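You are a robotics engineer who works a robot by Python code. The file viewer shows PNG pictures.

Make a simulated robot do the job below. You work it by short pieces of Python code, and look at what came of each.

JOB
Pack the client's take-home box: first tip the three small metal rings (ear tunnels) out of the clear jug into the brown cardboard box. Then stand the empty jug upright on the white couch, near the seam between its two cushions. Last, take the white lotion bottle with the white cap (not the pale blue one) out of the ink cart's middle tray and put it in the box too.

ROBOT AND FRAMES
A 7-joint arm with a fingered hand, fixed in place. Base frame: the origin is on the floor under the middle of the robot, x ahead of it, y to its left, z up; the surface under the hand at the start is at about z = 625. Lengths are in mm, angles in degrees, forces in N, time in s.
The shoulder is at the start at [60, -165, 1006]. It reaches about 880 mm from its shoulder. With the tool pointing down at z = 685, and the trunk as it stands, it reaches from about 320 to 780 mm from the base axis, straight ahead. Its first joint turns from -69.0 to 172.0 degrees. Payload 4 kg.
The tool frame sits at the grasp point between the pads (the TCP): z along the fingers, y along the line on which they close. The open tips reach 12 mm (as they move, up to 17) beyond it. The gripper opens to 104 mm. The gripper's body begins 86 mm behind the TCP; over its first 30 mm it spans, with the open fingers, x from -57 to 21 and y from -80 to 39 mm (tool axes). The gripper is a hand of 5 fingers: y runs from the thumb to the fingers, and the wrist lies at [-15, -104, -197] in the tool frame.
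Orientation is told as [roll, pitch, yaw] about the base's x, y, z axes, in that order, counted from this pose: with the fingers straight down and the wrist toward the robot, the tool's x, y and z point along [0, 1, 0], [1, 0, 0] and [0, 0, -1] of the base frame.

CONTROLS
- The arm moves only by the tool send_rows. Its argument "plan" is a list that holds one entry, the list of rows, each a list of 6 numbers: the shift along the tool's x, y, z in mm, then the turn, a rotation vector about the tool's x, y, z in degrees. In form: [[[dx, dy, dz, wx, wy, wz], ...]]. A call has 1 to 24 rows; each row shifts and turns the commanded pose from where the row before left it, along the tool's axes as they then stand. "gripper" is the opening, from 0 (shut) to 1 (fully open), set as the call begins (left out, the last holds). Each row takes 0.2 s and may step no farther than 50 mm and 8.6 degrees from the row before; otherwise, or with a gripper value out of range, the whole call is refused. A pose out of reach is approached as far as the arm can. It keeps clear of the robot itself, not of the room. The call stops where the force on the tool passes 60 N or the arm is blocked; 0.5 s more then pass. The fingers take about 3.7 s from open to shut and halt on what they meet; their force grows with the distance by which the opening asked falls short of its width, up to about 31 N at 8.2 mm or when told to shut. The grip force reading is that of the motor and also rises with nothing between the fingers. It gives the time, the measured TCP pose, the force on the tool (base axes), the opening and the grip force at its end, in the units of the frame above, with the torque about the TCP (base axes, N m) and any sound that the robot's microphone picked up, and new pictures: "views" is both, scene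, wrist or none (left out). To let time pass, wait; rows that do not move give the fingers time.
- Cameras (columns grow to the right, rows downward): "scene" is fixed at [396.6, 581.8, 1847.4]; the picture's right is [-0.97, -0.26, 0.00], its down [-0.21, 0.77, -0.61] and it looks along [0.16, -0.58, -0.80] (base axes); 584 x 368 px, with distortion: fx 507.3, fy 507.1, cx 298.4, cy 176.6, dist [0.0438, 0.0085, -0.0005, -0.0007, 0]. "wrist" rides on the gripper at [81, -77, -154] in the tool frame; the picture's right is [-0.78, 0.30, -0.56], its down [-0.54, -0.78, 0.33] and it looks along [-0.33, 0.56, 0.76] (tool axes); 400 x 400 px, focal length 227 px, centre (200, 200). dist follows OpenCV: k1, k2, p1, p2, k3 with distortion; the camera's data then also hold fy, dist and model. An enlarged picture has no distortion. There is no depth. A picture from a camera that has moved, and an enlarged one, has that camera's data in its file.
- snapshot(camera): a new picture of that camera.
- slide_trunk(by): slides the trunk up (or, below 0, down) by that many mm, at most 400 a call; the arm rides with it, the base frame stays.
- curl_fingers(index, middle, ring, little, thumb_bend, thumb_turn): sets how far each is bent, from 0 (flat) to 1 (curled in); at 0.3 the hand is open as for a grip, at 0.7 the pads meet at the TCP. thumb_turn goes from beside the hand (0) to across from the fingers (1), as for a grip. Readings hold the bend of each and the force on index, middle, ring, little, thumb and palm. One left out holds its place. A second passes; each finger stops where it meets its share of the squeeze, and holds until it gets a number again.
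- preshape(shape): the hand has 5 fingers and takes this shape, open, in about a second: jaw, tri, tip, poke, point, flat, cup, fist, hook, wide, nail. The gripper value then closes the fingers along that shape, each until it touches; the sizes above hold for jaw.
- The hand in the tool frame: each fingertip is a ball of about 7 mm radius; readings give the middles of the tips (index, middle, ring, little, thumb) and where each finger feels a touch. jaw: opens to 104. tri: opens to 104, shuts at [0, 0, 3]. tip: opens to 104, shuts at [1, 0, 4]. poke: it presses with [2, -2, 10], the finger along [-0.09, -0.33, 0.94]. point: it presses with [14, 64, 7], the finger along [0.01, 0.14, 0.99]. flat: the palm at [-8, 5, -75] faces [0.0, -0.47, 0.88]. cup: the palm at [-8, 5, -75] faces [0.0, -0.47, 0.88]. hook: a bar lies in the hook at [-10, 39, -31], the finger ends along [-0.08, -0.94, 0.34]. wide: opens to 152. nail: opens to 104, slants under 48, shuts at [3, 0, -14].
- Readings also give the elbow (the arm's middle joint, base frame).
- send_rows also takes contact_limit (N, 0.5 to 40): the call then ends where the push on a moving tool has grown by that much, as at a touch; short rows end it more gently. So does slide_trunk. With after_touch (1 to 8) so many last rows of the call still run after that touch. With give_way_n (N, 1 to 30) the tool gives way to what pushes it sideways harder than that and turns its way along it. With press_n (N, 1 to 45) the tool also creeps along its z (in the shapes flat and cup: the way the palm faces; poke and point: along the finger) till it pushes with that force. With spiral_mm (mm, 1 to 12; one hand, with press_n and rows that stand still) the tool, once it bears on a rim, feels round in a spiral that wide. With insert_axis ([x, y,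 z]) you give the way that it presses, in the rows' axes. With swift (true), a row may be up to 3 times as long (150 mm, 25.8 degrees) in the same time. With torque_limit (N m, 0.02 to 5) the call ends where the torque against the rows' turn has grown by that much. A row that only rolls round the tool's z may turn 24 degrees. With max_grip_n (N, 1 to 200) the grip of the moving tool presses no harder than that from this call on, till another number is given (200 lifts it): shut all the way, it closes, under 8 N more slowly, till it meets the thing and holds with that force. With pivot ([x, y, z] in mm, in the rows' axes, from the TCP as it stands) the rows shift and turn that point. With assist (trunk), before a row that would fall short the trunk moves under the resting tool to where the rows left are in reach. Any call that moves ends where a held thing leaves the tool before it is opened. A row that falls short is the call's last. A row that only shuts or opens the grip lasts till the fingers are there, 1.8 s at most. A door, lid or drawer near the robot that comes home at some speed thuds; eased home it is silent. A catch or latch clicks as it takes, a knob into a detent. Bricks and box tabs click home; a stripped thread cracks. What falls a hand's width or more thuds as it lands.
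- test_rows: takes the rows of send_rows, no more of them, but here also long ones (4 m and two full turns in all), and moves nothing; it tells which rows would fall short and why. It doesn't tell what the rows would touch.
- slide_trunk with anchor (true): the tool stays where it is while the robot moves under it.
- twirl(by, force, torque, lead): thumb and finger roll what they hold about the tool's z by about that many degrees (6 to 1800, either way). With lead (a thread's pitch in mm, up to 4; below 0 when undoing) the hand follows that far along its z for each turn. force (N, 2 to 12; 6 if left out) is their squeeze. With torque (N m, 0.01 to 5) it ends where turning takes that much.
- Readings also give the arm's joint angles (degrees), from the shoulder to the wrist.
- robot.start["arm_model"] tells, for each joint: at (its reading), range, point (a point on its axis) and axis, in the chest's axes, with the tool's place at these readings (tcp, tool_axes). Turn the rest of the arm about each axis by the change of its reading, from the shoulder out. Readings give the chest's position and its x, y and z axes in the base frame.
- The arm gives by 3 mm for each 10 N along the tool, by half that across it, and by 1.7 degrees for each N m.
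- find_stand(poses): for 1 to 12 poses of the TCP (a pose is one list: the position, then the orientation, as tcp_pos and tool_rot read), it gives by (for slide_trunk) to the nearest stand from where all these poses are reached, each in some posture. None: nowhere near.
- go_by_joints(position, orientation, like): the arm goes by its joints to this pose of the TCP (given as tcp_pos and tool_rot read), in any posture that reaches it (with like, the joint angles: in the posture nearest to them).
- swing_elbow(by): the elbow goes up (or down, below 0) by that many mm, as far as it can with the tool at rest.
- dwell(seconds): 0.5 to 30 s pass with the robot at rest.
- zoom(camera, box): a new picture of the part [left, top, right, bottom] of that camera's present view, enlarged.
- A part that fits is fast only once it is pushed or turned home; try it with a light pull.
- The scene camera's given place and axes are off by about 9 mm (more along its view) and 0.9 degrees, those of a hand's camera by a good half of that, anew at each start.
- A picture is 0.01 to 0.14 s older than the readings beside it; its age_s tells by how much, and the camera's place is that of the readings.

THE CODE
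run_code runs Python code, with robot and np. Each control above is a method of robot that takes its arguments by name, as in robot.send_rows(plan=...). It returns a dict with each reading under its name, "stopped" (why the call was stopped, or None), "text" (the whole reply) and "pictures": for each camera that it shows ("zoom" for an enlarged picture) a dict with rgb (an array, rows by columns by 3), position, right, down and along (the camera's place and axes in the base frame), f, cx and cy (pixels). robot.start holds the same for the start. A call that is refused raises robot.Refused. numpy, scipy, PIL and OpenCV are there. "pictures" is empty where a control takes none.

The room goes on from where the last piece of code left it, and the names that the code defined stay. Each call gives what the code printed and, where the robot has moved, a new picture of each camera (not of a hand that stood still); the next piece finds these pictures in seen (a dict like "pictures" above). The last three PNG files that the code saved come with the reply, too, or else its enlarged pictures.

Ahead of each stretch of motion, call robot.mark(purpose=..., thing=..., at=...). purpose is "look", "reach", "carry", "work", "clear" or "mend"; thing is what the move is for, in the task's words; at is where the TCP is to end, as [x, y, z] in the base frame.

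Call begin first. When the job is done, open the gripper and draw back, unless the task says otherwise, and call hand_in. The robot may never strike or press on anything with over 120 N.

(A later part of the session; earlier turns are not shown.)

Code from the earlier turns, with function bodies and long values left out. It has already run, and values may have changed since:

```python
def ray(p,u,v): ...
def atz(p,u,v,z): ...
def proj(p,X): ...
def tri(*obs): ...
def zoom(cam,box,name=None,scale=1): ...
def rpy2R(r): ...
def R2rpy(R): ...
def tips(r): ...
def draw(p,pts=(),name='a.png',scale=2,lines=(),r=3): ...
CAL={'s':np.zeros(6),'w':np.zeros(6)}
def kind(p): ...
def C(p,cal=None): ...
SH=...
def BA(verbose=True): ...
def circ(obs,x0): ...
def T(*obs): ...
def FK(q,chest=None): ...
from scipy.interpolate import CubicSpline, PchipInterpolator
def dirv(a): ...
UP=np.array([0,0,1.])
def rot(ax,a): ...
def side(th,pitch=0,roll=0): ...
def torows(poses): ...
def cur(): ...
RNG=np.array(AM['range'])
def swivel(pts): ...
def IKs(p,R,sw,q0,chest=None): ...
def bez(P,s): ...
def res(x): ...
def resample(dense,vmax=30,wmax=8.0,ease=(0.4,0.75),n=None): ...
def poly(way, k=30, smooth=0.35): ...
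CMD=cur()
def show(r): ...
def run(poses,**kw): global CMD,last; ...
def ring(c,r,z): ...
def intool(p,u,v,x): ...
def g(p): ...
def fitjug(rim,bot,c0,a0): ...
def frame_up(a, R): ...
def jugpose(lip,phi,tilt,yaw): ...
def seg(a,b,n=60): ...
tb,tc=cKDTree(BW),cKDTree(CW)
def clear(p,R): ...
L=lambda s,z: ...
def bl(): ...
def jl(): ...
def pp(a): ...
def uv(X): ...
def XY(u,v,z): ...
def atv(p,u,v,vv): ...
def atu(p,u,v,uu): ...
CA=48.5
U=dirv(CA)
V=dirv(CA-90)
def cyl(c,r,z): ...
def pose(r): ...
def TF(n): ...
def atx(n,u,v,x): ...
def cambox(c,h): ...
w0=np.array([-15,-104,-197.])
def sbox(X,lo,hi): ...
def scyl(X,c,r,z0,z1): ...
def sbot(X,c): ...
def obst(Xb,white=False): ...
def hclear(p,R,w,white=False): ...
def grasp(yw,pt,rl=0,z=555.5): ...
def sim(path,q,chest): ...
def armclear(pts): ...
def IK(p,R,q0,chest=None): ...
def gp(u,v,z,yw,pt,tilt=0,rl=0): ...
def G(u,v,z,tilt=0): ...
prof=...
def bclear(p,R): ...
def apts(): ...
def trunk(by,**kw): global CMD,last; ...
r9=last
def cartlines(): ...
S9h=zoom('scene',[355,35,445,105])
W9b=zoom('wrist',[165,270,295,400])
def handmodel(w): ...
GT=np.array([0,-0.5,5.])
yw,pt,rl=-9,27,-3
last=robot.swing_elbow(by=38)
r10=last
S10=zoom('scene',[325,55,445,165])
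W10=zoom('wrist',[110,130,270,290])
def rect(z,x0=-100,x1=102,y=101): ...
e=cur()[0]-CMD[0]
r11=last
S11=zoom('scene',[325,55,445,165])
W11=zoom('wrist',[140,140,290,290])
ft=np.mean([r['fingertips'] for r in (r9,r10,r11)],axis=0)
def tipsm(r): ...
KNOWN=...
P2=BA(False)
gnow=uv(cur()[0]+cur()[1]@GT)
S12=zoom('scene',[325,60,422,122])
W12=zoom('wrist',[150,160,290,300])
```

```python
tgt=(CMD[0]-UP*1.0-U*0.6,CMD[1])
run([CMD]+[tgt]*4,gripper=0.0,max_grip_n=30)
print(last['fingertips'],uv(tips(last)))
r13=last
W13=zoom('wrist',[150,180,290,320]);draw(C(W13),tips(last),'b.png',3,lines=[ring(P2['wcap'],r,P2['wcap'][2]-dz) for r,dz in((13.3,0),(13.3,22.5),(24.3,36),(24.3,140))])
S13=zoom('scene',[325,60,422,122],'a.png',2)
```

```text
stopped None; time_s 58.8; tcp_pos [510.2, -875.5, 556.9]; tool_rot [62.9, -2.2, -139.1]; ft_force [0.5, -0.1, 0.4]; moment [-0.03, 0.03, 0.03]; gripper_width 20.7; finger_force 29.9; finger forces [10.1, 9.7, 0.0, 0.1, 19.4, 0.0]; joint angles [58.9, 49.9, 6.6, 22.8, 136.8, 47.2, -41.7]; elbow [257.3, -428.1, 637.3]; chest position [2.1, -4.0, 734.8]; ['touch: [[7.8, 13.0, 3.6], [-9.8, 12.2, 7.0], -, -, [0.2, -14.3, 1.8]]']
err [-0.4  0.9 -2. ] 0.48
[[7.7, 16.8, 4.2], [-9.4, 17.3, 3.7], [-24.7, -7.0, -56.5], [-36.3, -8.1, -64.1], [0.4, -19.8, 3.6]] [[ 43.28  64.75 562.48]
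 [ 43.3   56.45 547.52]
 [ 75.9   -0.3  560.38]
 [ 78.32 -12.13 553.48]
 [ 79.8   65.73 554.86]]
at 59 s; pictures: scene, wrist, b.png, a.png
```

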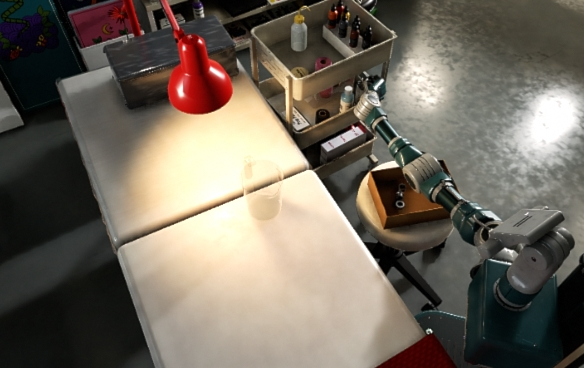

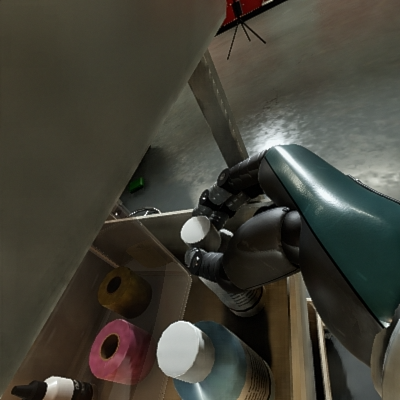

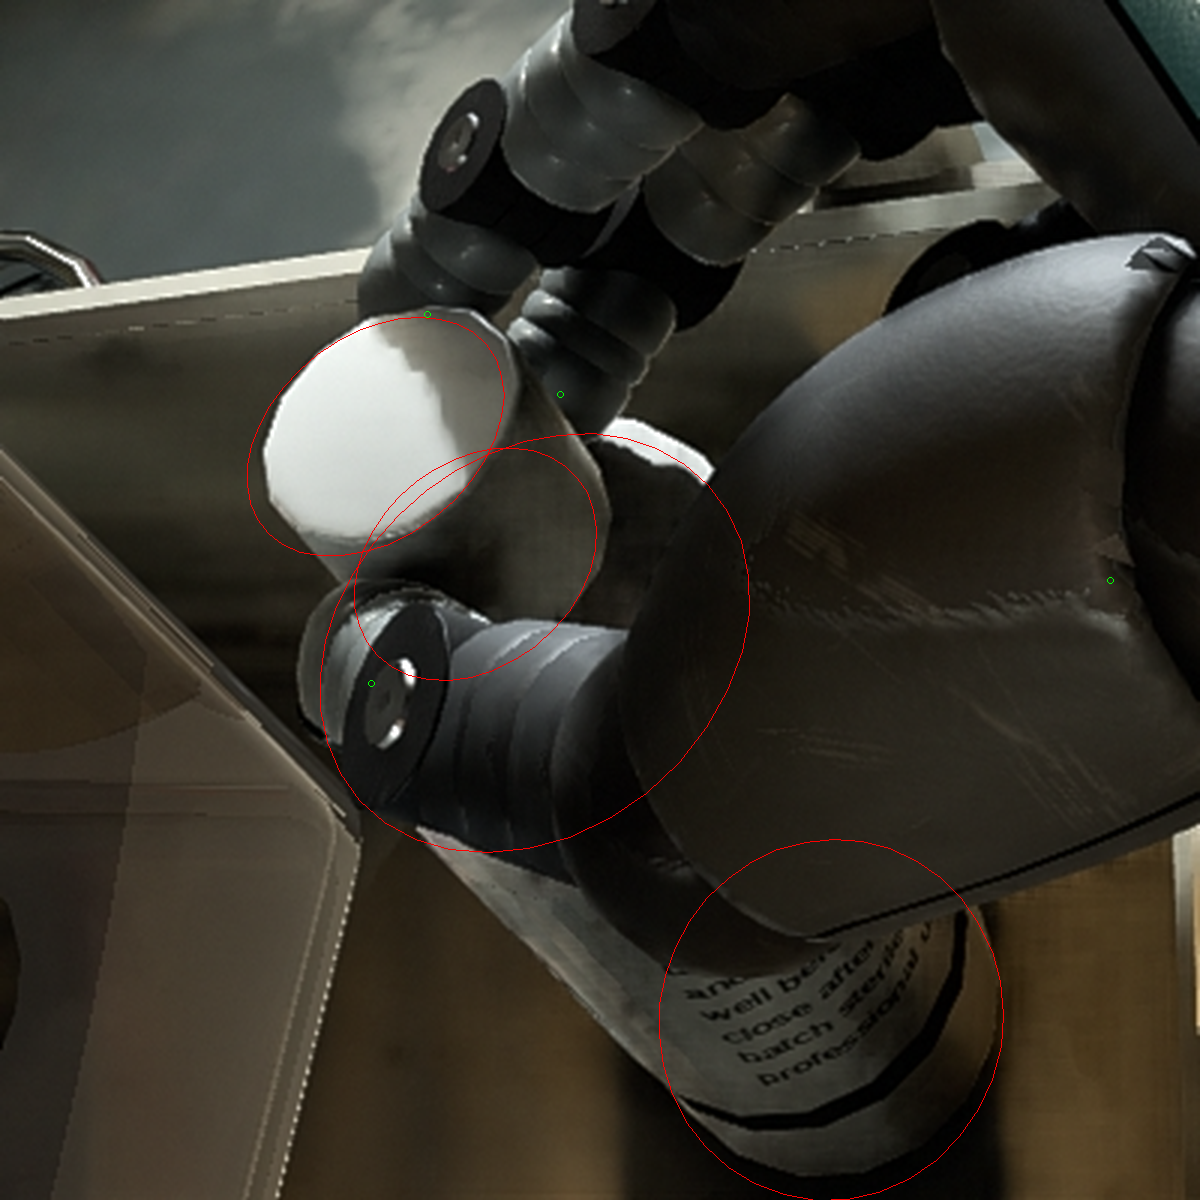

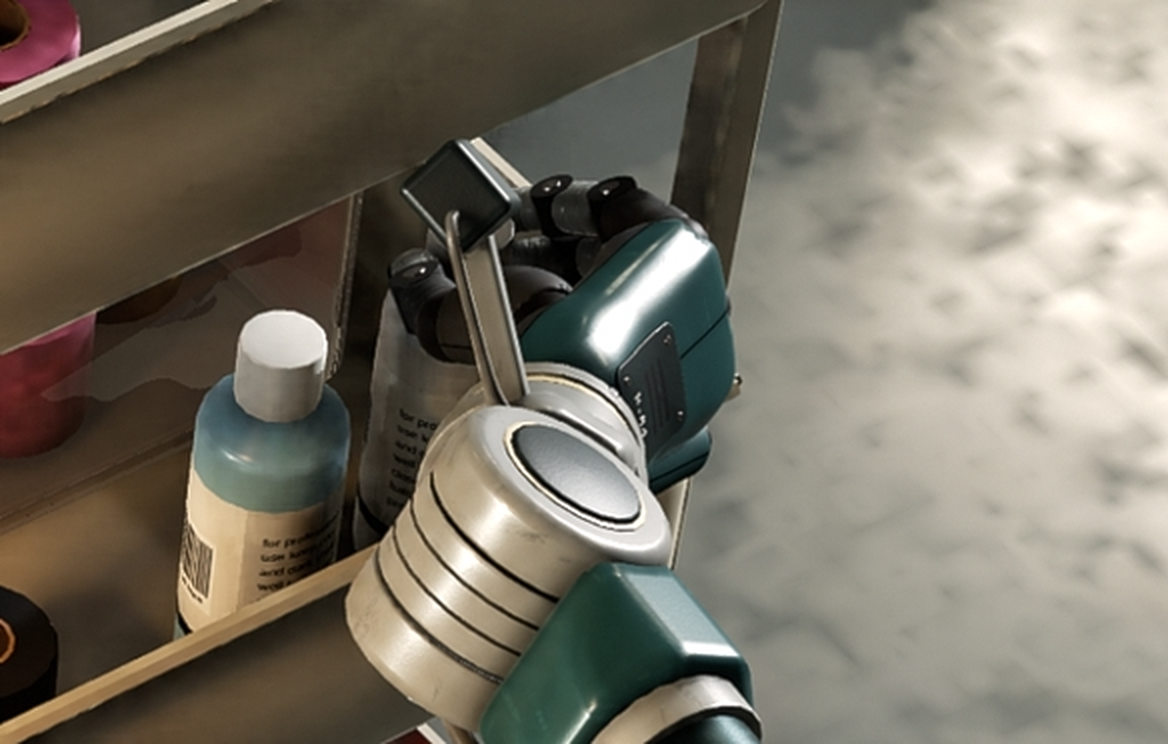

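```python
t,R=cur();BB0=np.r_[P2['wcap'][:2],427.5]-U*0.6-V*0.6
BP=(np.array([np.r_[BB0[:2],z]+dirv(a)*r for r,z in prof for a in np.arange(0,360,15)+3.5])-t)@R
BBt=R.T@(BB0-t);BAt=R.T@UP;Rgrip=R.copy()
robot.mark(purpose='carry',thing='white lotion bottle out of the middle tray and into the box',at=[232,-450,634])
trunk(44,contact_limit=8)
print(uv(cur()[0]+cur()[1]@GT))
def botl():
    t,R=cur();return [[t+R@(BBt+Rgrip.T@(dirv(a)*r+UP*h)) for a in range(0,361,10)] for r,h in((13.3,140),(13.3,117.5),(24.3,104),(24.3,0))]
W14=zoom('wrist',[150,180,290,320]);draw(C(W14),tips(last),'b.png',2,lines=botl())
S14=zoom('scene',[325,55,422,125]);draw(C(S14),(),'a.png',2,lines=botl())
for k,cz in [((65,34,612,9),779),((65,34,612,9),899),((66,20,625,18),899),((68,2,636,26),899),((70,-15,648,28),899),((72,-30,664,28),899),((74,-48,684,24),899),((78,-66,702,14),899),((84,-80,714,4),899)]:
    p,R=G(*k);o=[]
    for sw in (10,25,40):
        q,pts,c=IKs(p,R,sw,[30,50,10,50,145,55,-35],np.array([2,-4,cz]));o.append((int(q[4]),int(pts[3][2]),armclear(pts)[0]))
    print(k,min(v[0] for v in hclear(p,R,24).values()),bclear(p,R),np.linalg.norm(pts[5]-pts[1]).round(),o)
```

```text
stopped None; time_s 62.1; tcp_pos [511.3, -876.8, 600.8]; tool_rot [62.8, -2.3, -138.9]; ft_force [0.2, 0.7, -2.2]; moment [-0.01, 0.0, -0.02]; gripper_width 17.8; finger_force 30.2; finger forces [14.5, 13.8, 0.1, 0.1, 27.5, 0.1]; joint angles [58.5, 50.0, 6.5, 23.7, 137.5, 47.8, -42.3]; elbow [253.4, -426.7, 677.4]; chest position [1.0, -3.7, 776.4]; ['touch: [[6.3, 12.5, 2.9], [-7.6, 13.3, 3.7], -, -, [-0.4, -14.3, 2.4]]']
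trunk -229.0 [-273.0, 637.0]
err [ 0.7 -0.4 -2.1] 0.47 arm (53, 228) swivel 18.0
[ 60.27  65.91 598.5 ]
(65, 34, 612, 9) 23 {'rim': 15, 'top': 47, 'post': 38, 'blue': 28, 'bin': 69} 621.0 [(130, 607, 1), (141, 615, 5), (151, 631, 14)]
(65, 34, 612, 9) 23 {'rim': 15, 'top': 47, 'post': 38, 'blue': 28, 'bin': 69} 655.0 [(108, 734, 73), (121, 737, 75), (134, 743, 78)]
(66, 20, 625, 18) 29 {'rim': 18, 'top': 33, 'post': 39, 'blue': 27, 'bin': 64} 644.0 [(102, 698, 44), (115, 703, 47), (127, 713, 53)]
(68, 2, 636, 26) 22 {'rim': 19, 'top': 21, 'post': 41, 'blue': 25, 'bin': 67} 633.0 [(95, 673, 22), (108, 680, 25), (120, 692, 31)]
(70, -15, 648, 28) 21 {'rim': 14, 'top': 16, 'post': 42, 'blue': 25, 'bin': 80} 616.0 [(98, 654, 15), (110, 662, 19), (121, 677, 26)]
(72, -30, 664, 28) 25 {'rim': 15, 'top': 19, 'post': 44, 'blue': 34, 'bin': 95} 595.0 [(105, 640, 15), (115, 650, 23), (125, 669, 31)]
(74, -48, 684, 24) 41 {'rim': 37, 'top': 19, 'post': 49, 'blue': 50, 'bin': 121} 565.0 [(117, 629, 7), (125, 642, 17), (133, 664, 38)]
(78, -66, 702, 14) 59 {'rim': 61, 'top': 37, 'post': 71, 'blue': 77, 'bin': 158} 532.0 [(132, 628, 9), (139, 642, 18), (146, 668, 45)]
(84, -80, 714, 4) 73 {'rim': 79, 'top': 57, 'post': 100, 'blue': 105, 'bin': 194} 513.0 [(140, 635, 12), (148, 650, 25), (156, 679, 56)]
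at 62 s; pictures: scene, wrist, b.png, a.png
```

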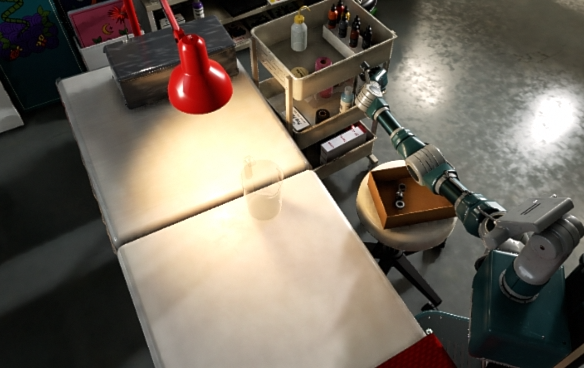

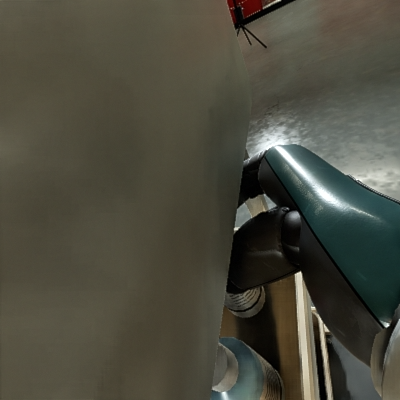

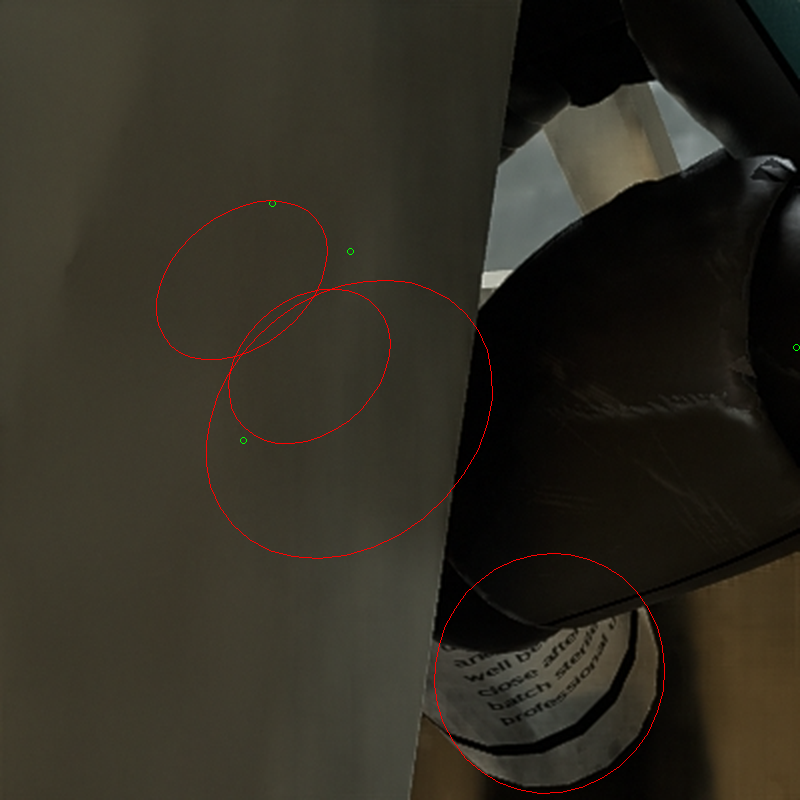

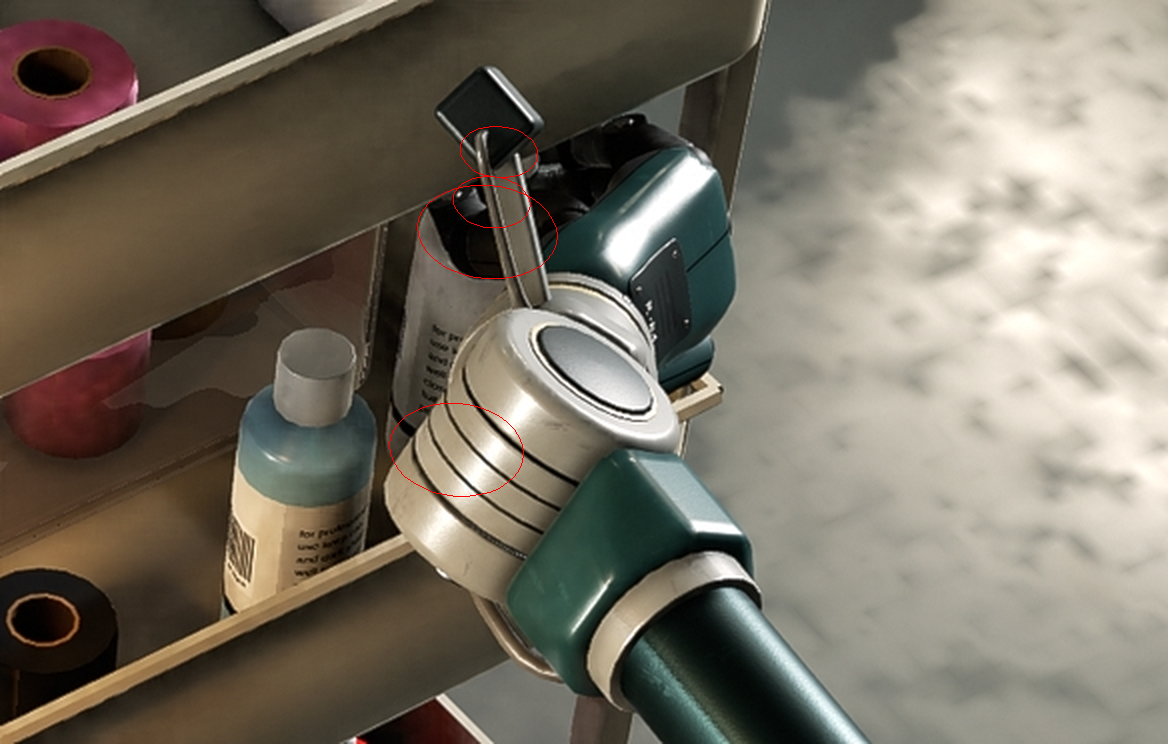

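```python
K1=G(64,35,614,8)
path=resample(poly([CMD,K1]),9,2.2,ease=(0.6,));print([min(v[0] for v in hclear(p,R,24).values()) for p,R in path],[min(bclear(p,R).values()) for p,R in path])
ok=run(path,contact_limit=6);print(armclear(apts()),swivel(apts()),uv(cur()[0]+cur()[1]@GT))
w=K1[0]+K1[1]@w0;h=np.hypot(*(w[:2]-apts()[1][:2]));up=float(np.floor(w[2]+np.sqrt(655**2-h*h)-apts()[1][2]));print(h,up)
if ok: trunk(up,anchor=True)
W15=zoom('wrist',[150,180,290,320]);draw(C(W15),tips(last),'b.png',2,lines=botl())
S15=zoom('scene',[325,55,422,125]);draw(C(S15),(),'a.png',2,lines=botl())
```

```text
[3, 6, 10, 15, 19, 22] [27, 28, 26, 21, 17, 15]
stopped None; time_s 64.7; tcp_pos [491.5, -854.3, 613.3]; tool_rot [70.6, -1.1, -139.2]; ft_force [-0.7, 0.1, -1.9]; moment [0.03, 0.0, 0.02]; gripper_width 17.8; finger_force 30.2; finger forces [14.6, 14.2, 0.1, 0.0, 27.5, 0.0]; joint angles [37.8, 48.9, 16.0, 48.5, 142.8, 54.2, -40.4]; elbow [210.4, -424.1, 615.4]; chest position [0.8, -3.6, 776.5]; ['touch: [[6.0, 12.9, 2.6], [-7.7, 12.7, 4.3], -, -, [0.6, -14.2, 1.9]]']
err [ 1.1 -1.  -2.3] 0.61
(8, 233) 24.180872075716838 [ 64.    36.45 611.63]
612.5046277459265 118.0
stopped None; time_s 67.1; tcp_pos [490.4, -854.1, 612.3]; tool_rot [70.8, -1.2, -139.1]; ft_force [0.2, 0.3, -2.0]; moment [0.03, 0.03, 0.0]; gripper_width 17.8; finger_force 29.6; finger forces [14.7, 15.0, 0.0, 0.1, 28.5, 0.0]; joint angles [40.5, 46.0, 9.1, 26.4, 128.0, 43.0, -15.4]; elbow [224.4, -413.7, 730.4]; chest position [2.7, -3.3, 896.4]; ['touch: [[7.0, 12.7, 2.9], [-7.5, 13.2, 3.6], -, -, [0.1, -12.9, 2.6]]']
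trunk -273.0 [-391.0, 519.0]
err [-0.  -0.8 -3.3] 0.52 arm (76, 232) swivel 28.0
at 67 s; pictures: scene, wrist, b.png, a.png
```

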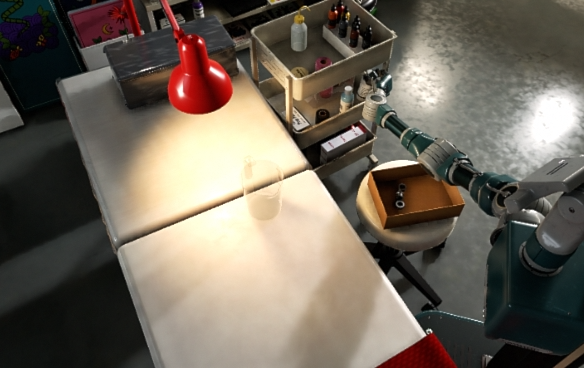

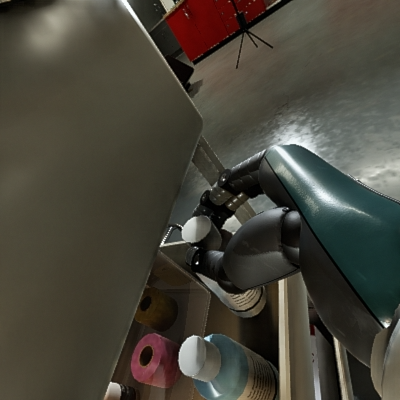

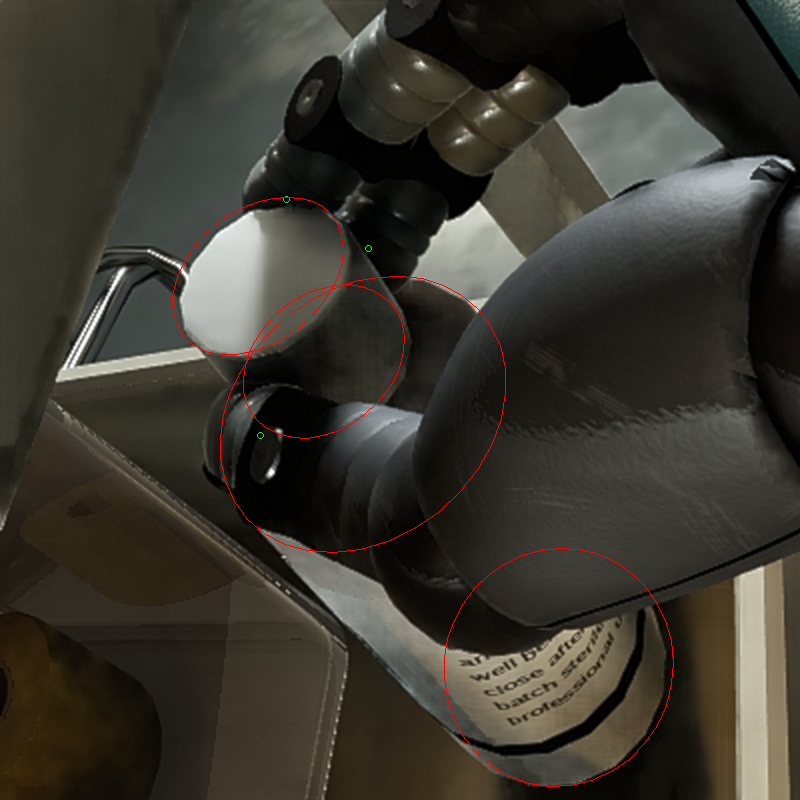

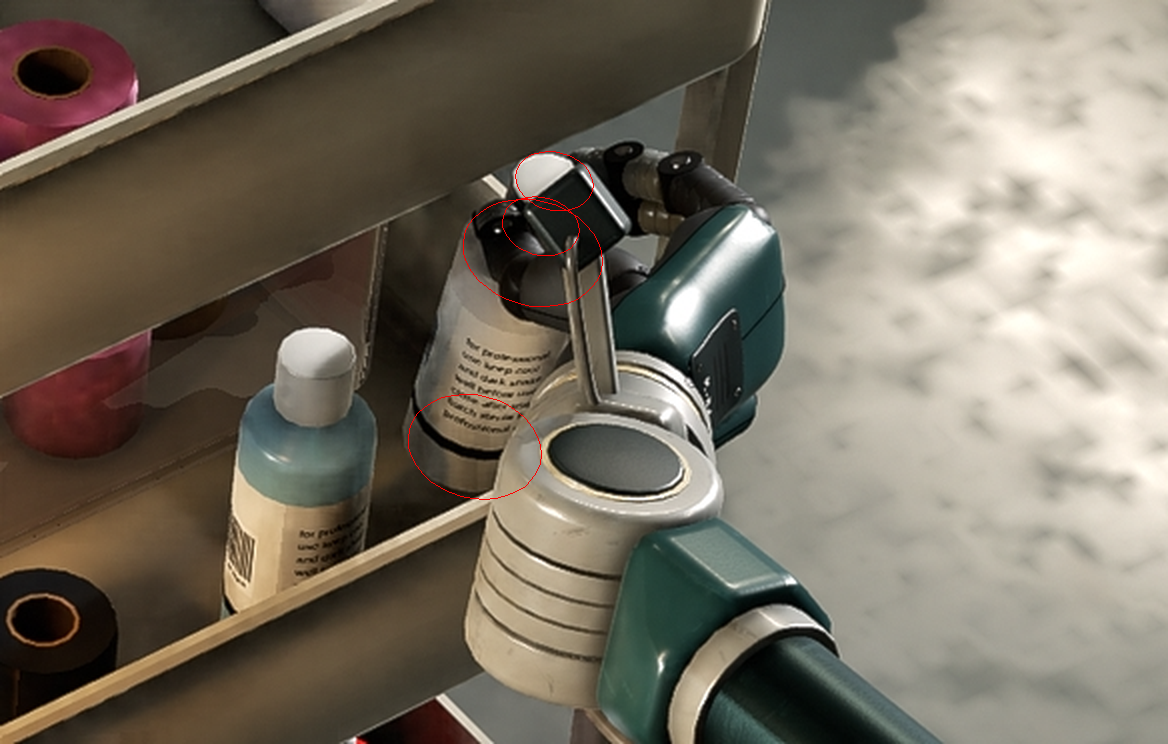

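```python
KK=np.array([(64,35,614,8),(65,20,627,18),(66,2,638,25),(68,-15,651,27),(70,-30,667,26),(73,-48,686,21),(78,-68,703,10),(82,-80,711,3)],float)
sp=PchipInterpolator(np.arange(len(KK)),KK)
path=resample([G(*sp(s)) for s in np.linspace(0,len(KK)-1,141)],10,3,ease=(0.4,0.75))
print(len(path),[min(v[0] for v in hclear(p-UP*2.5,R,24).values()) for p,R in path],[min(bclear(p-UP*2.5,R).values()) for p,R in path])
o=sim(path,last['joint angles'],np.array(last['chest position']));print([(round(swivel(x[1])),armclear(x[1])[0]) for x in o])
txt=robot.test_rows(plan=[torows(path)[:24]])['text'];print(txt)
if txt.startswith('every') and len(path)<=25:
    run(path);print(armclear(apts()),swivel(apts()),uv(cur()[0]+cur()[1]@GT))
W16=zoom('wrist',[150,180,290,320]);draw(C(W16),tips(last),'b.png',2,lines=botl())
S16=zoom('scene',[305,40,450,140]);draw(C(S16),(),'a.png',2,lines=botl())
```

```text
22 [22, 22, 24, 26, 29, 28, 26, 22, 20, 20, 21, 23, 28, 35, 41, 48, 53, 57, 62, 67, 71, 73] [15, 15, 16, 17, 18, 18, 18, 17, 15, 12, 9, 13, 16, 16, 21, 26, 32, 37, 43, 50, 55, 58]
[(28, 78), (29, 74), (30, 67), (32, 59), (33, 52), (35, 45), (37, 37), (38, 31), (39, 29), (39, 28), (39, 31), (40, 35), (40, 40), (40, 38), (40, 38), (40, 40), (40, 42), (40, 45), (40, 48), (40, 51), (40, 54), (40, 55)]
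every row is in reach
fingertips at the last pose, as now bent (base frame): [[408.0, -780.0, 717.0], [402.0, -775.0, 703.0], [374.0, -707.0, 714.0], [369.0, -700.0, 705.0], [431.0, -754.0, 709.0]]
stopped None; time_s 71.6; tcp_pos [415.3, -764.9, 711.0]; tool_rot [65.9, -2.3, -139.0]; ft_force [-0.2, 0.3, -1.3]; moment [0.01, -0.03, 0.02]; gripper_width 17.4; finger_force 29.9; finger forces [13.7, 16.5, 0.0, 0.0, 28.5, 0.0]; joint angles [8.3, 43.3, 30.0, 85.9, 152.8, 73.6, -49.5]; elbow [111.2, -403.1, 660.6]; chest position [-0.4, -4.0, 895.6]; ['touch: [[8.1, 13.1, 3.3], [-8.4, 12.5, 5.2], -, -, [-0.6, -13.3, 1.6]]']
err [-1.  -1.2 -2.1] 0.27
(34, 257) 32.006431510458086 [ 80.46 -80.02 708.94]
at 72 s; pictures: scene, wrist, b.png, a.png
```

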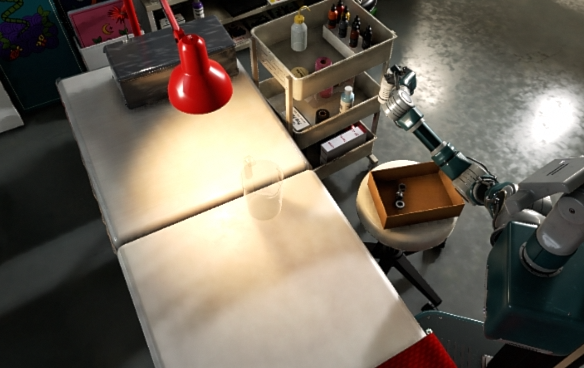

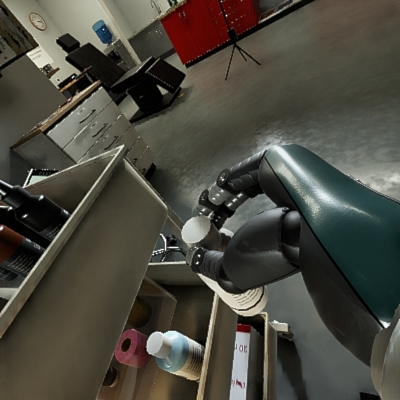

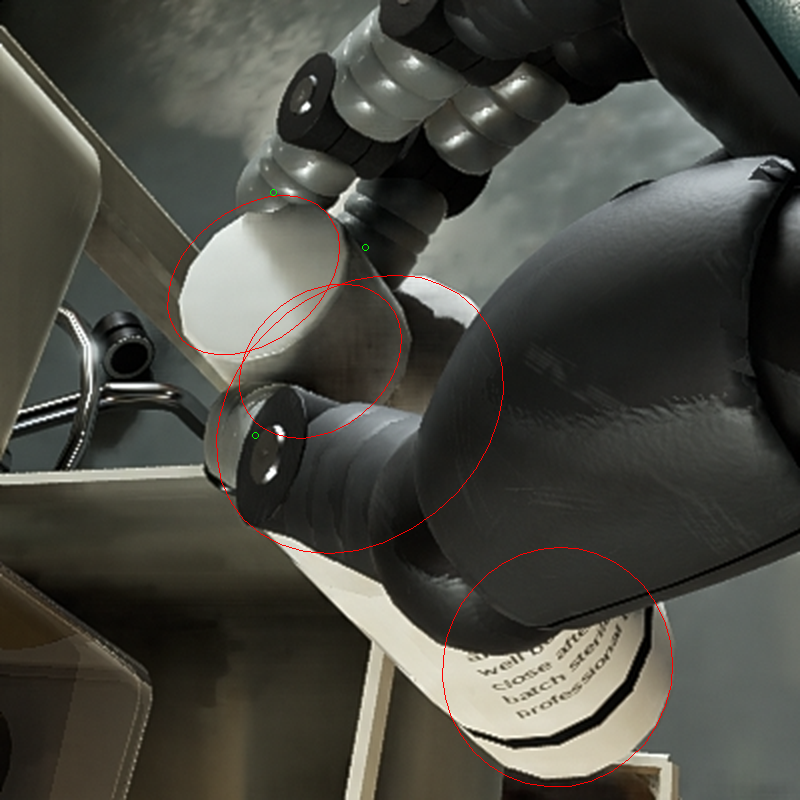

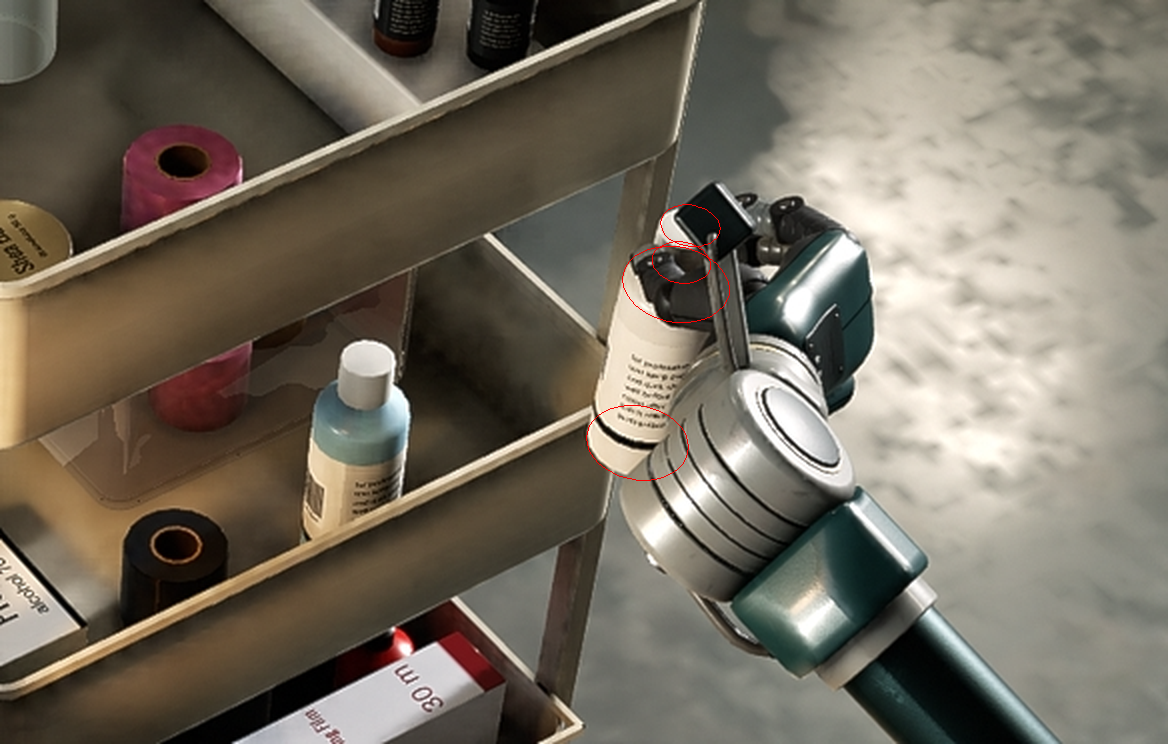

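```python
# lean of the bottle in the hand, from the shift of its cap and foot in the wrist pictures
t,R=cur();q=C(W16);Mc=np.array([q['right'],q['down']])@R
def dshift(du,dv,Xt):
    d=(t+R@Xt-q['position']);z=d@q['along'];e1=Rgrip.T@U;e2=Rgrip.T@V
    J=np.array([(proj(q,t+R@(Xt+e))-proj(q,t+R@Xt))[0] for e in (e1,e2)]).T
    return np.linalg.solve(J,[du,dv])
sf=dshift((673-667)/2,(779-785)/2,BBt);sc=dshift(1/2,3/2,BBt+BAt*140);print(sf,sc)
dB=Rgrip.T@(U*sf[0]+V*sf[1]);dC=Rgrip.T@(U*sc[0]+V*sc[1])
BB2=BBt+dB;BA2=BAt*140+dC-dB;BA2/=np.linalg.norm(BA2)
Rb0=frame_up(Rgrip@BA2,Rgrip);print(R2rpy(Rb0))
def BPOSE(xy,zb,th):
    R=rot(UP,th-(CA-90+yw))@Rb0;return np.r_[xy[:2],zb]-R@BB2,R
BT=np.array([238,-458.])
for up in (110,160,210):
  for th in (-45,-35,-25,-15,0):
    way=[CMD,BPOSE([320,-605],600,(th-50)/2),BPOSE(BT+[6,-14],592,th),BPOSE(BT,540,th),BPOSE(BT,500,th)]
    path=resample(poly(way,smooth=0.5),30,6)
    ps_=[CMD]+[(p-UP*up,R) for p,R in path]
    q=last['joint angles'];c0=np.array(last['chest position'])
    for dz in np.linspace(0,up,8): q,pts=IK(*CMD,q,c0+UP*dz)
    o=sim(path,q,c0+UP*up);Qs=np.array([x[0] for x in o])
    print(up,th,robot.test_rows(plan=[torows(ps_)])['text'].split('\n')[0][:130],Qs[-1].round(),np.minimum(Qs-RNG[:,0],RNG[:,1]-Qs).min(0).round(),o[-1][1][3].round(),o[-1][1][5].round())
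```

```text
[-1.27 -1.18] [ 0.54 -0.3 ]
[  63.16   -1.42 -139.11]
110 -45 every row is in reach [-38.   2.  16. 126. 122.  73. -24.] [ 28.  25. 115.   7.  17.  32. 128.] [-136. -184.  725.] [ 176. -253.  702.]
110 -35 every row is in reach [-43.  -0.  21. 127. 125.  58. -26.] [ 22.  23. 113.   5.  14.  40. 127.] [-162. -173.  745.] [ 142. -267.  702.]
110 -25 every row is in reach [-46.  -3.  27. 127. 130.  42. -31.] [ 16.  20. 111.   5.  10.  45. 126.] [-177. -155.  758.] [ 110. -287.  702.]
110 -15 every row is in reach [-49.  -5.  33. 126. 141.  26. -41.] [ 12.  18. 108.   6.   4.  49. 125.] [-187. -150.  768.] [  82. -311.  702.]
110 0 every row is in reach [-57.   5.  35. 121. 146.  12. -37.] [  0.  28. 106.  11.   0.  51. 124.] [-216. -209.  806.] [  50. -357.  702.]
160 -45 every row is in reach [-36.   2.  15. 116. 119.  70. -16.] [ 29.  25. 118.  15.  21.  38. 135.] [-129. -181.  770.] [ 176. -253.  702.]
160 -35 every row is in reach [-42.   1.  18. 118. 119.  56. -17.] [ 22.  24. 117.  13.  19.  45. 135.] [-154. -178.  788.] [ 142. -267.  702.]
160 -25 every row is in reach [-45.  -1.  23. 118. 120.  41. -19.] [ 17.  22. 115.  13.  15.  50. 134.] [-171. -168.  802.] [ 110. -287.  702.]
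160 -15 every row is in reach [-46.  -4.  31. 116. 125.  23. -26.] [ 13.  19. 113.  14.  12.  54. 133.] [-176. -152.  807.] [  82. -311.  702.]
160 0 every row is in reach [-49.   0.  36. 112. 142.   4. -41.] [  7.  23. 110.  19.   6.  56. 131.] [-189. -179.  821.] [  50. -357.  702.]
210 -45 every row is in reach [-34.   2.  14. 106. 115.  67.  -8.] [ 30.  25. 120.  23.  25.  43. 143.] [-116. -182.  813.] [ 176. -253.  702.]
210 -35 every row is in reach [-39.   3.  16. 107. 114.  55.  -7.] [ 24.  26. 120.  22.  23.  50. 142.] [-141. -187.  829.] [ 142. -267.  702.]
210 -25 every row is in reach [-43.   2.  20. 107. 111.  41.  -7.] [ 19.  25. 119.  22.  21.  55. 142.] [-159. -184.  843.] [ 110. -287.  702.]
210 -15 every row is in reach [-43.  -2.  27. 106. 106.  23.  -6.] [ 15.  21. 118.  23.  19.  58. 142.] [-164. -165.  846.] [  82. -311.  702.]
210 0 every row is in reach [-40.  -6.  41. 102. 122.  -6. -29.] [ 12.  17. 106.  27.  15.  61. 142.] [-150. -144.  836.] [  50. -357.  702.]
at 72 s; pictures: scene, wrist
```

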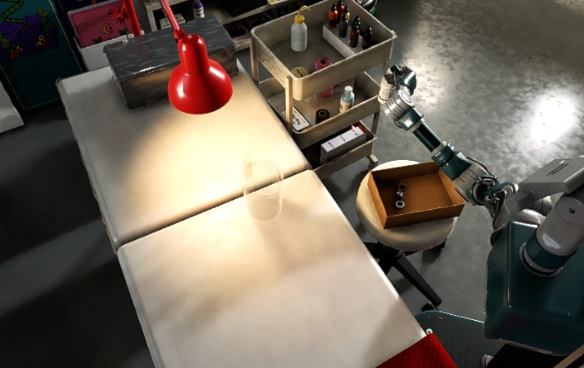

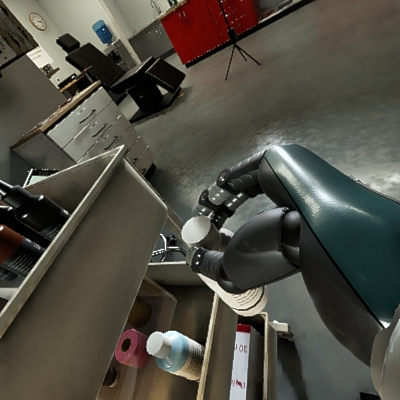

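```python
th=-45
robot.mark(purpose='carry',thing='white lotion bottle into the cardboard box',at=list(map(float,BPOSE(BT,503,th)[0])))
trunk(150,anchor=True)
way=[CMD,BPOSE([322,-605],600,-48),BPOSE(BT+[2,-4],598,th),BPOSE(BT,545,th),BPOSE(BT,516,th)]
path=resample(poly(way,smooth=0.4),23,4,ease=(0.25,0.5,0.75))
cl=[int(tb.query(p+BP@R.T)[0].min()) for p,R in path];print(len(path),cl)
txt=robot.test_rows(plan=[torows(path)[:24]])['text'];print(txt)
if txt.startswith('every') and not last['stopped'] and min(cl[:-1])>=14 and len(path)<=25:
    run(path)
W17=zoom('wrist',[100,130,340,370]);draw(C(W17),tips(last),'b.png',2,lines=botl()+bl())
S17=zoom('scene',[355,130,485,240]);draw(C(S17),(),'a.png',3,lines=botl())
```

```text
stopped None; time_s 74.5; tcp_pos [416.2, -764.1, 710.2]; tool_rot [66.0, -2.3, -139.0]; ft_force [0.4, 0.0, -2.1]; moment [0.0, 0.02, 0.01]; gripper_width 17.4; finger_force 29.9; finger forces [14.8, 14.7, 0.0, 0.0, 28.0, 0.1]; joint angles [6.3, 36.0, 25.4, 69.3, 140.6, 59.4, -30.4]; elbow [107.4, -369.3, 779.5]; chest position [1.5, -4.3, 1045.8]; ['touch: [[9.6, 13.1, 2.8], [-8.0, 12.7, 5.4], -, -, [0.9, -12.8, 2.3]]']
trunk -391.0 [-541.0, 369.0]
err [-0.1 -0.4 -2.9] 0.28 arm (150, 255) swivel 33.0
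23 [267, 261, 249, 232, 210, 187, 165, 142, 120, 98, 77, 58, 40, 31, 30, 29, 30, 40, 45, 46, 31, 20, 15]
every row is in reach
fingertips at the last pose, as now bent (base frame): [[229.0, -475.0, 649.0], [222.0, -469.0, 635.0], [187.0, -405.0, 650.0], [181.0, -398.0, 641.0], [249.0, -446.0, 642.0]]
stopped None; time_s 79.9; tcp_pos [235.0, -457.8, 641.5]; tool_rot [63.1, -1.0, -133.9]; ft_force [-0.1, -0.2, -1.3]; moment [-0.03, 0.03, 0.03]; gripper_width 17.0; finger_force 30.2; finger forces [14.3, 14.3, 0.1, 0.0, 27.6, 0.0]; joint angles [-40.0, 11.6, 9.4, 121.1, 124.5, 80.2, -13.3]; elbow [-140.9, -235.6, 778.4]; chest position [0.2, -2.9, 1045.8]; ['touch: [[7.5, 13.8, 3.0], [-8.5, 12.2, 5.8], -, -, [-0.5, -13.8, 2.3]]']
err [-0.4 -1.6 -3.9] 0.51
at 80 s; pictures: scene, wrist, b.png, a.png
```

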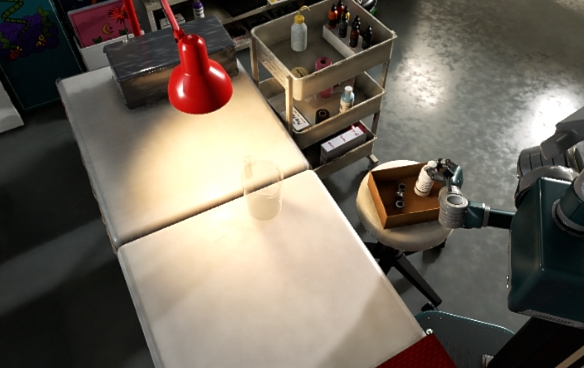

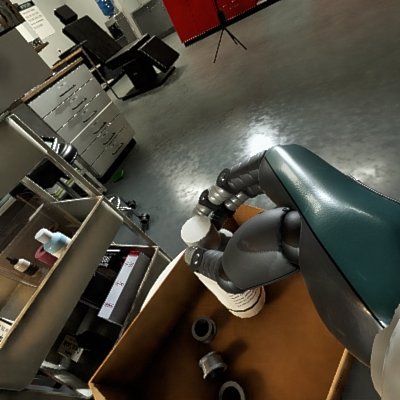

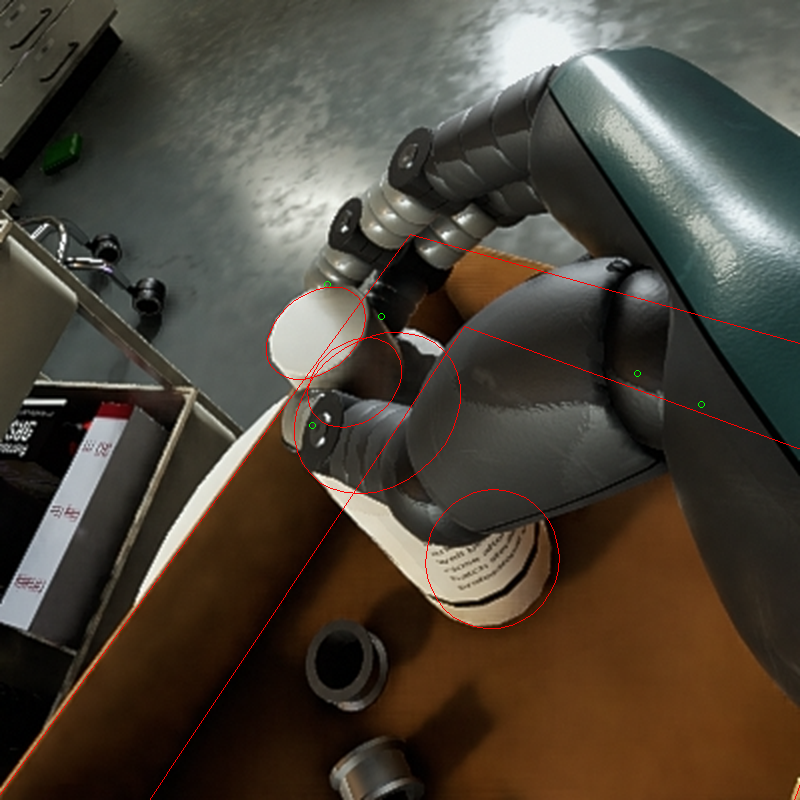

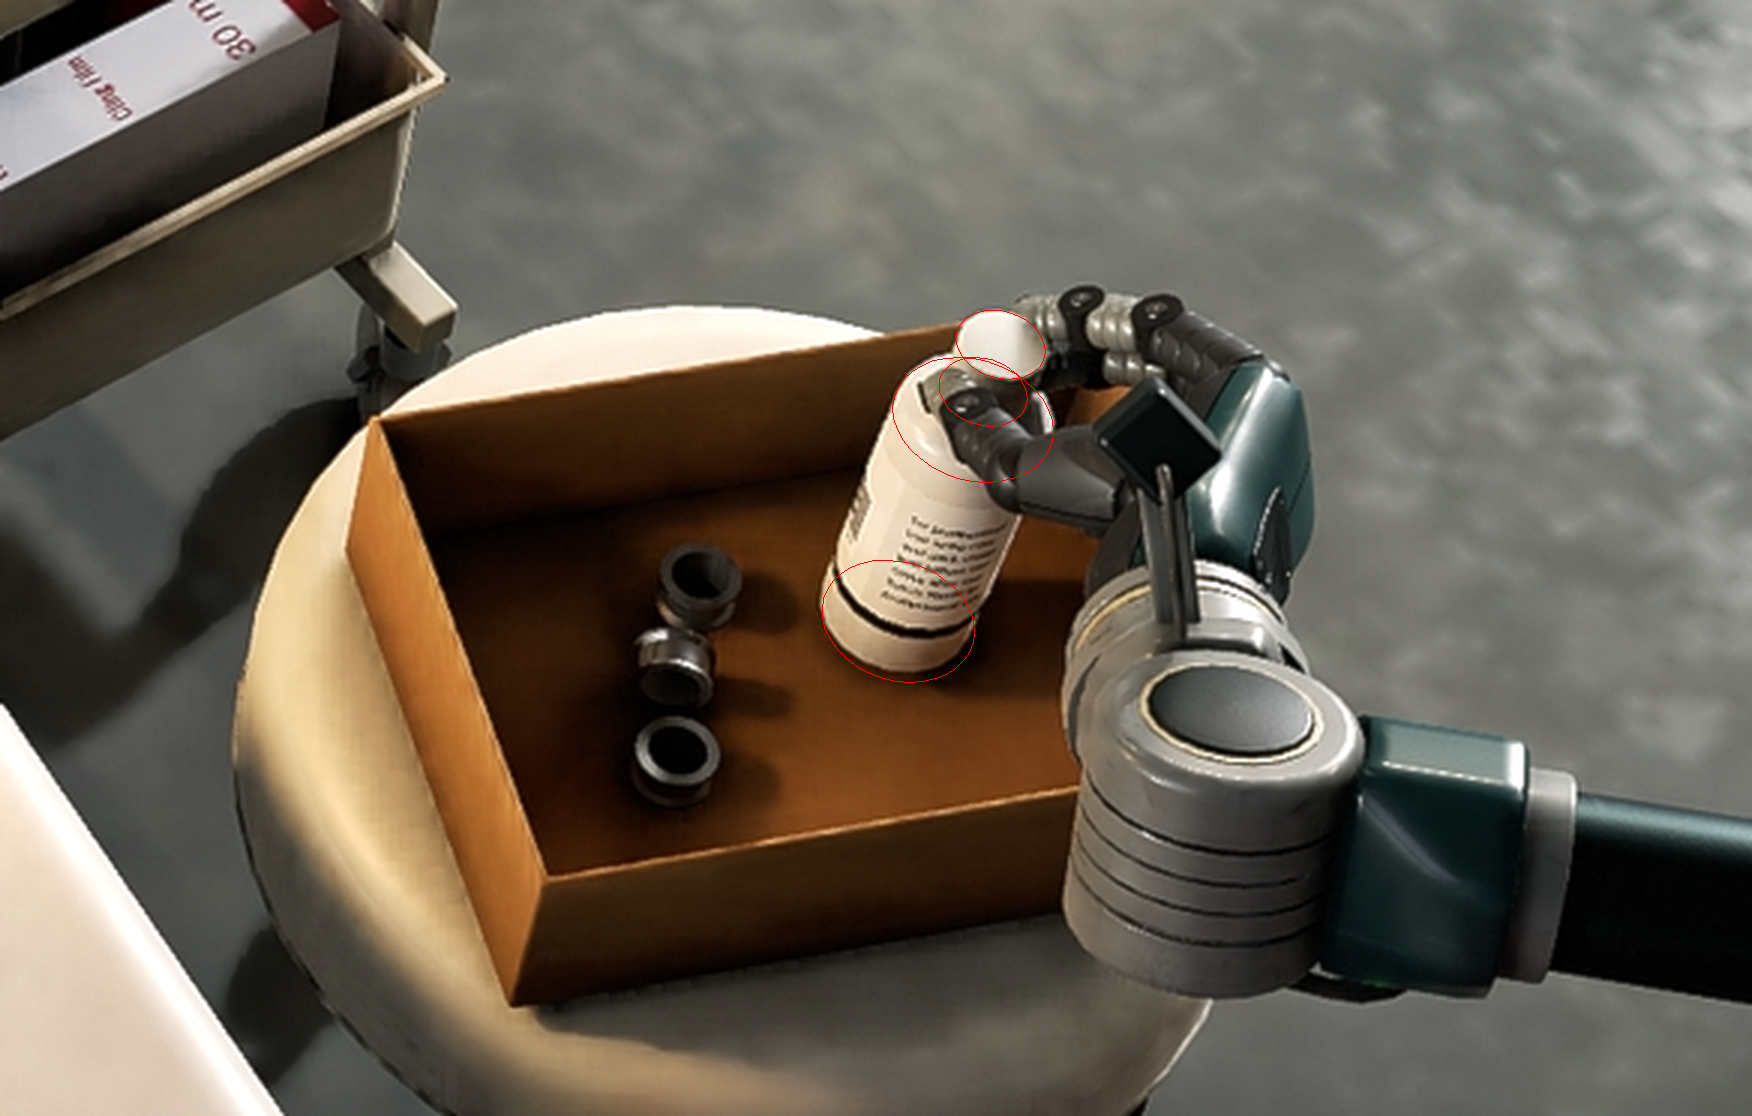

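```python
Rb=CMD[1]
run([(CMD[0]-UP*1.8*k,Rb) for k in range(11)],contact_limit=3)
zb=(cur()[0]+cur()[1]@BB2)[2];print('foot z',zb)
if last['stopped'] and zb<508:
    robot.mark(purpose='clear',thing='white lotion bottle',at=list(map(float,CMD[0]+UP*100)))
    run([CMD]*3,gripper=0.7)
S18=zoom('scene',[355,130,485,240],'a.png',2);W18=zoom('wrist',[100,130,340,370],'b.png',2)
pe=CMD[0]+UP*115+dirv(135)*5
out=resample([(p,CMD[1]) for p in bez([CMD[0],CMD[0]+UP*50+dirv(135)*6,pe],np.linspace(0,1,21))],26)
print(robot.test_rows(plan=[torows(out)])['text'])
```

```text
stopped stopped in row 9: the force on the tool changed by as much as was asked; the commanded pose now lies on the row's line, as far along as the tool got; time_s 82.3; tcp_pos [234.3, -456.7, 632.4]; tool_rot [63.1, -1.0, -133.9]; ft_force [0.1, 0.0, 0.1]; moment [-0.05, -0.02, 0.0]; gripper_width 17.4; finger_force 30.3; finger forces [14.4, 15.8, 0.1, 0.0, 27.8, 0.1]; joint angles [-39.5, 11.3, 9.2, 119.1, 123.8, 79.2, -11.9]; elbow [-137.1, -233.7, 777.0]; chest position [0.1, -2.7, 1045.8]; ['touch: [[9.2, 12.6, 3.4], [-10.9, 12.9, 6.3], -, -, [0.1, -14.0, 1.8]]']
foot z 503.0117037814617
stopped None; time_s 84.1; tcp_pos [234.2, -456.5, 632.6]; tool_rot [63.1, -1.0, -133.9]; ft_force [0.4, 0.3, -0.1]; moment [-0.05, 0.01, 0.01]; gripper_width 72.5; finger_force 0.0; finger forces [0.0, 0.0, 0.0, 0.0, 0.1, 0.0]; joint angles [-39.5, 11.3, 9.2, 119.1, 123.9, 79.2, -11.9]; elbow [-137.1, -233.7, 777.0]; chest position [0.1, -2.7, 1045.9]; []
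err [-0.1  0.2  0.2] 0.0
every row is in reach
fingertips at the last pose, as now bent (base frame): [[207.0, -490.0, 753.0], [200.0, -485.0, 737.0], [192.0, -407.0, 748.0], [184.0, -398.0, 741.0], [263.0, -423.0, 744.0]]
at 84 s; pictures: scene, wrist, a.png, b.png
```

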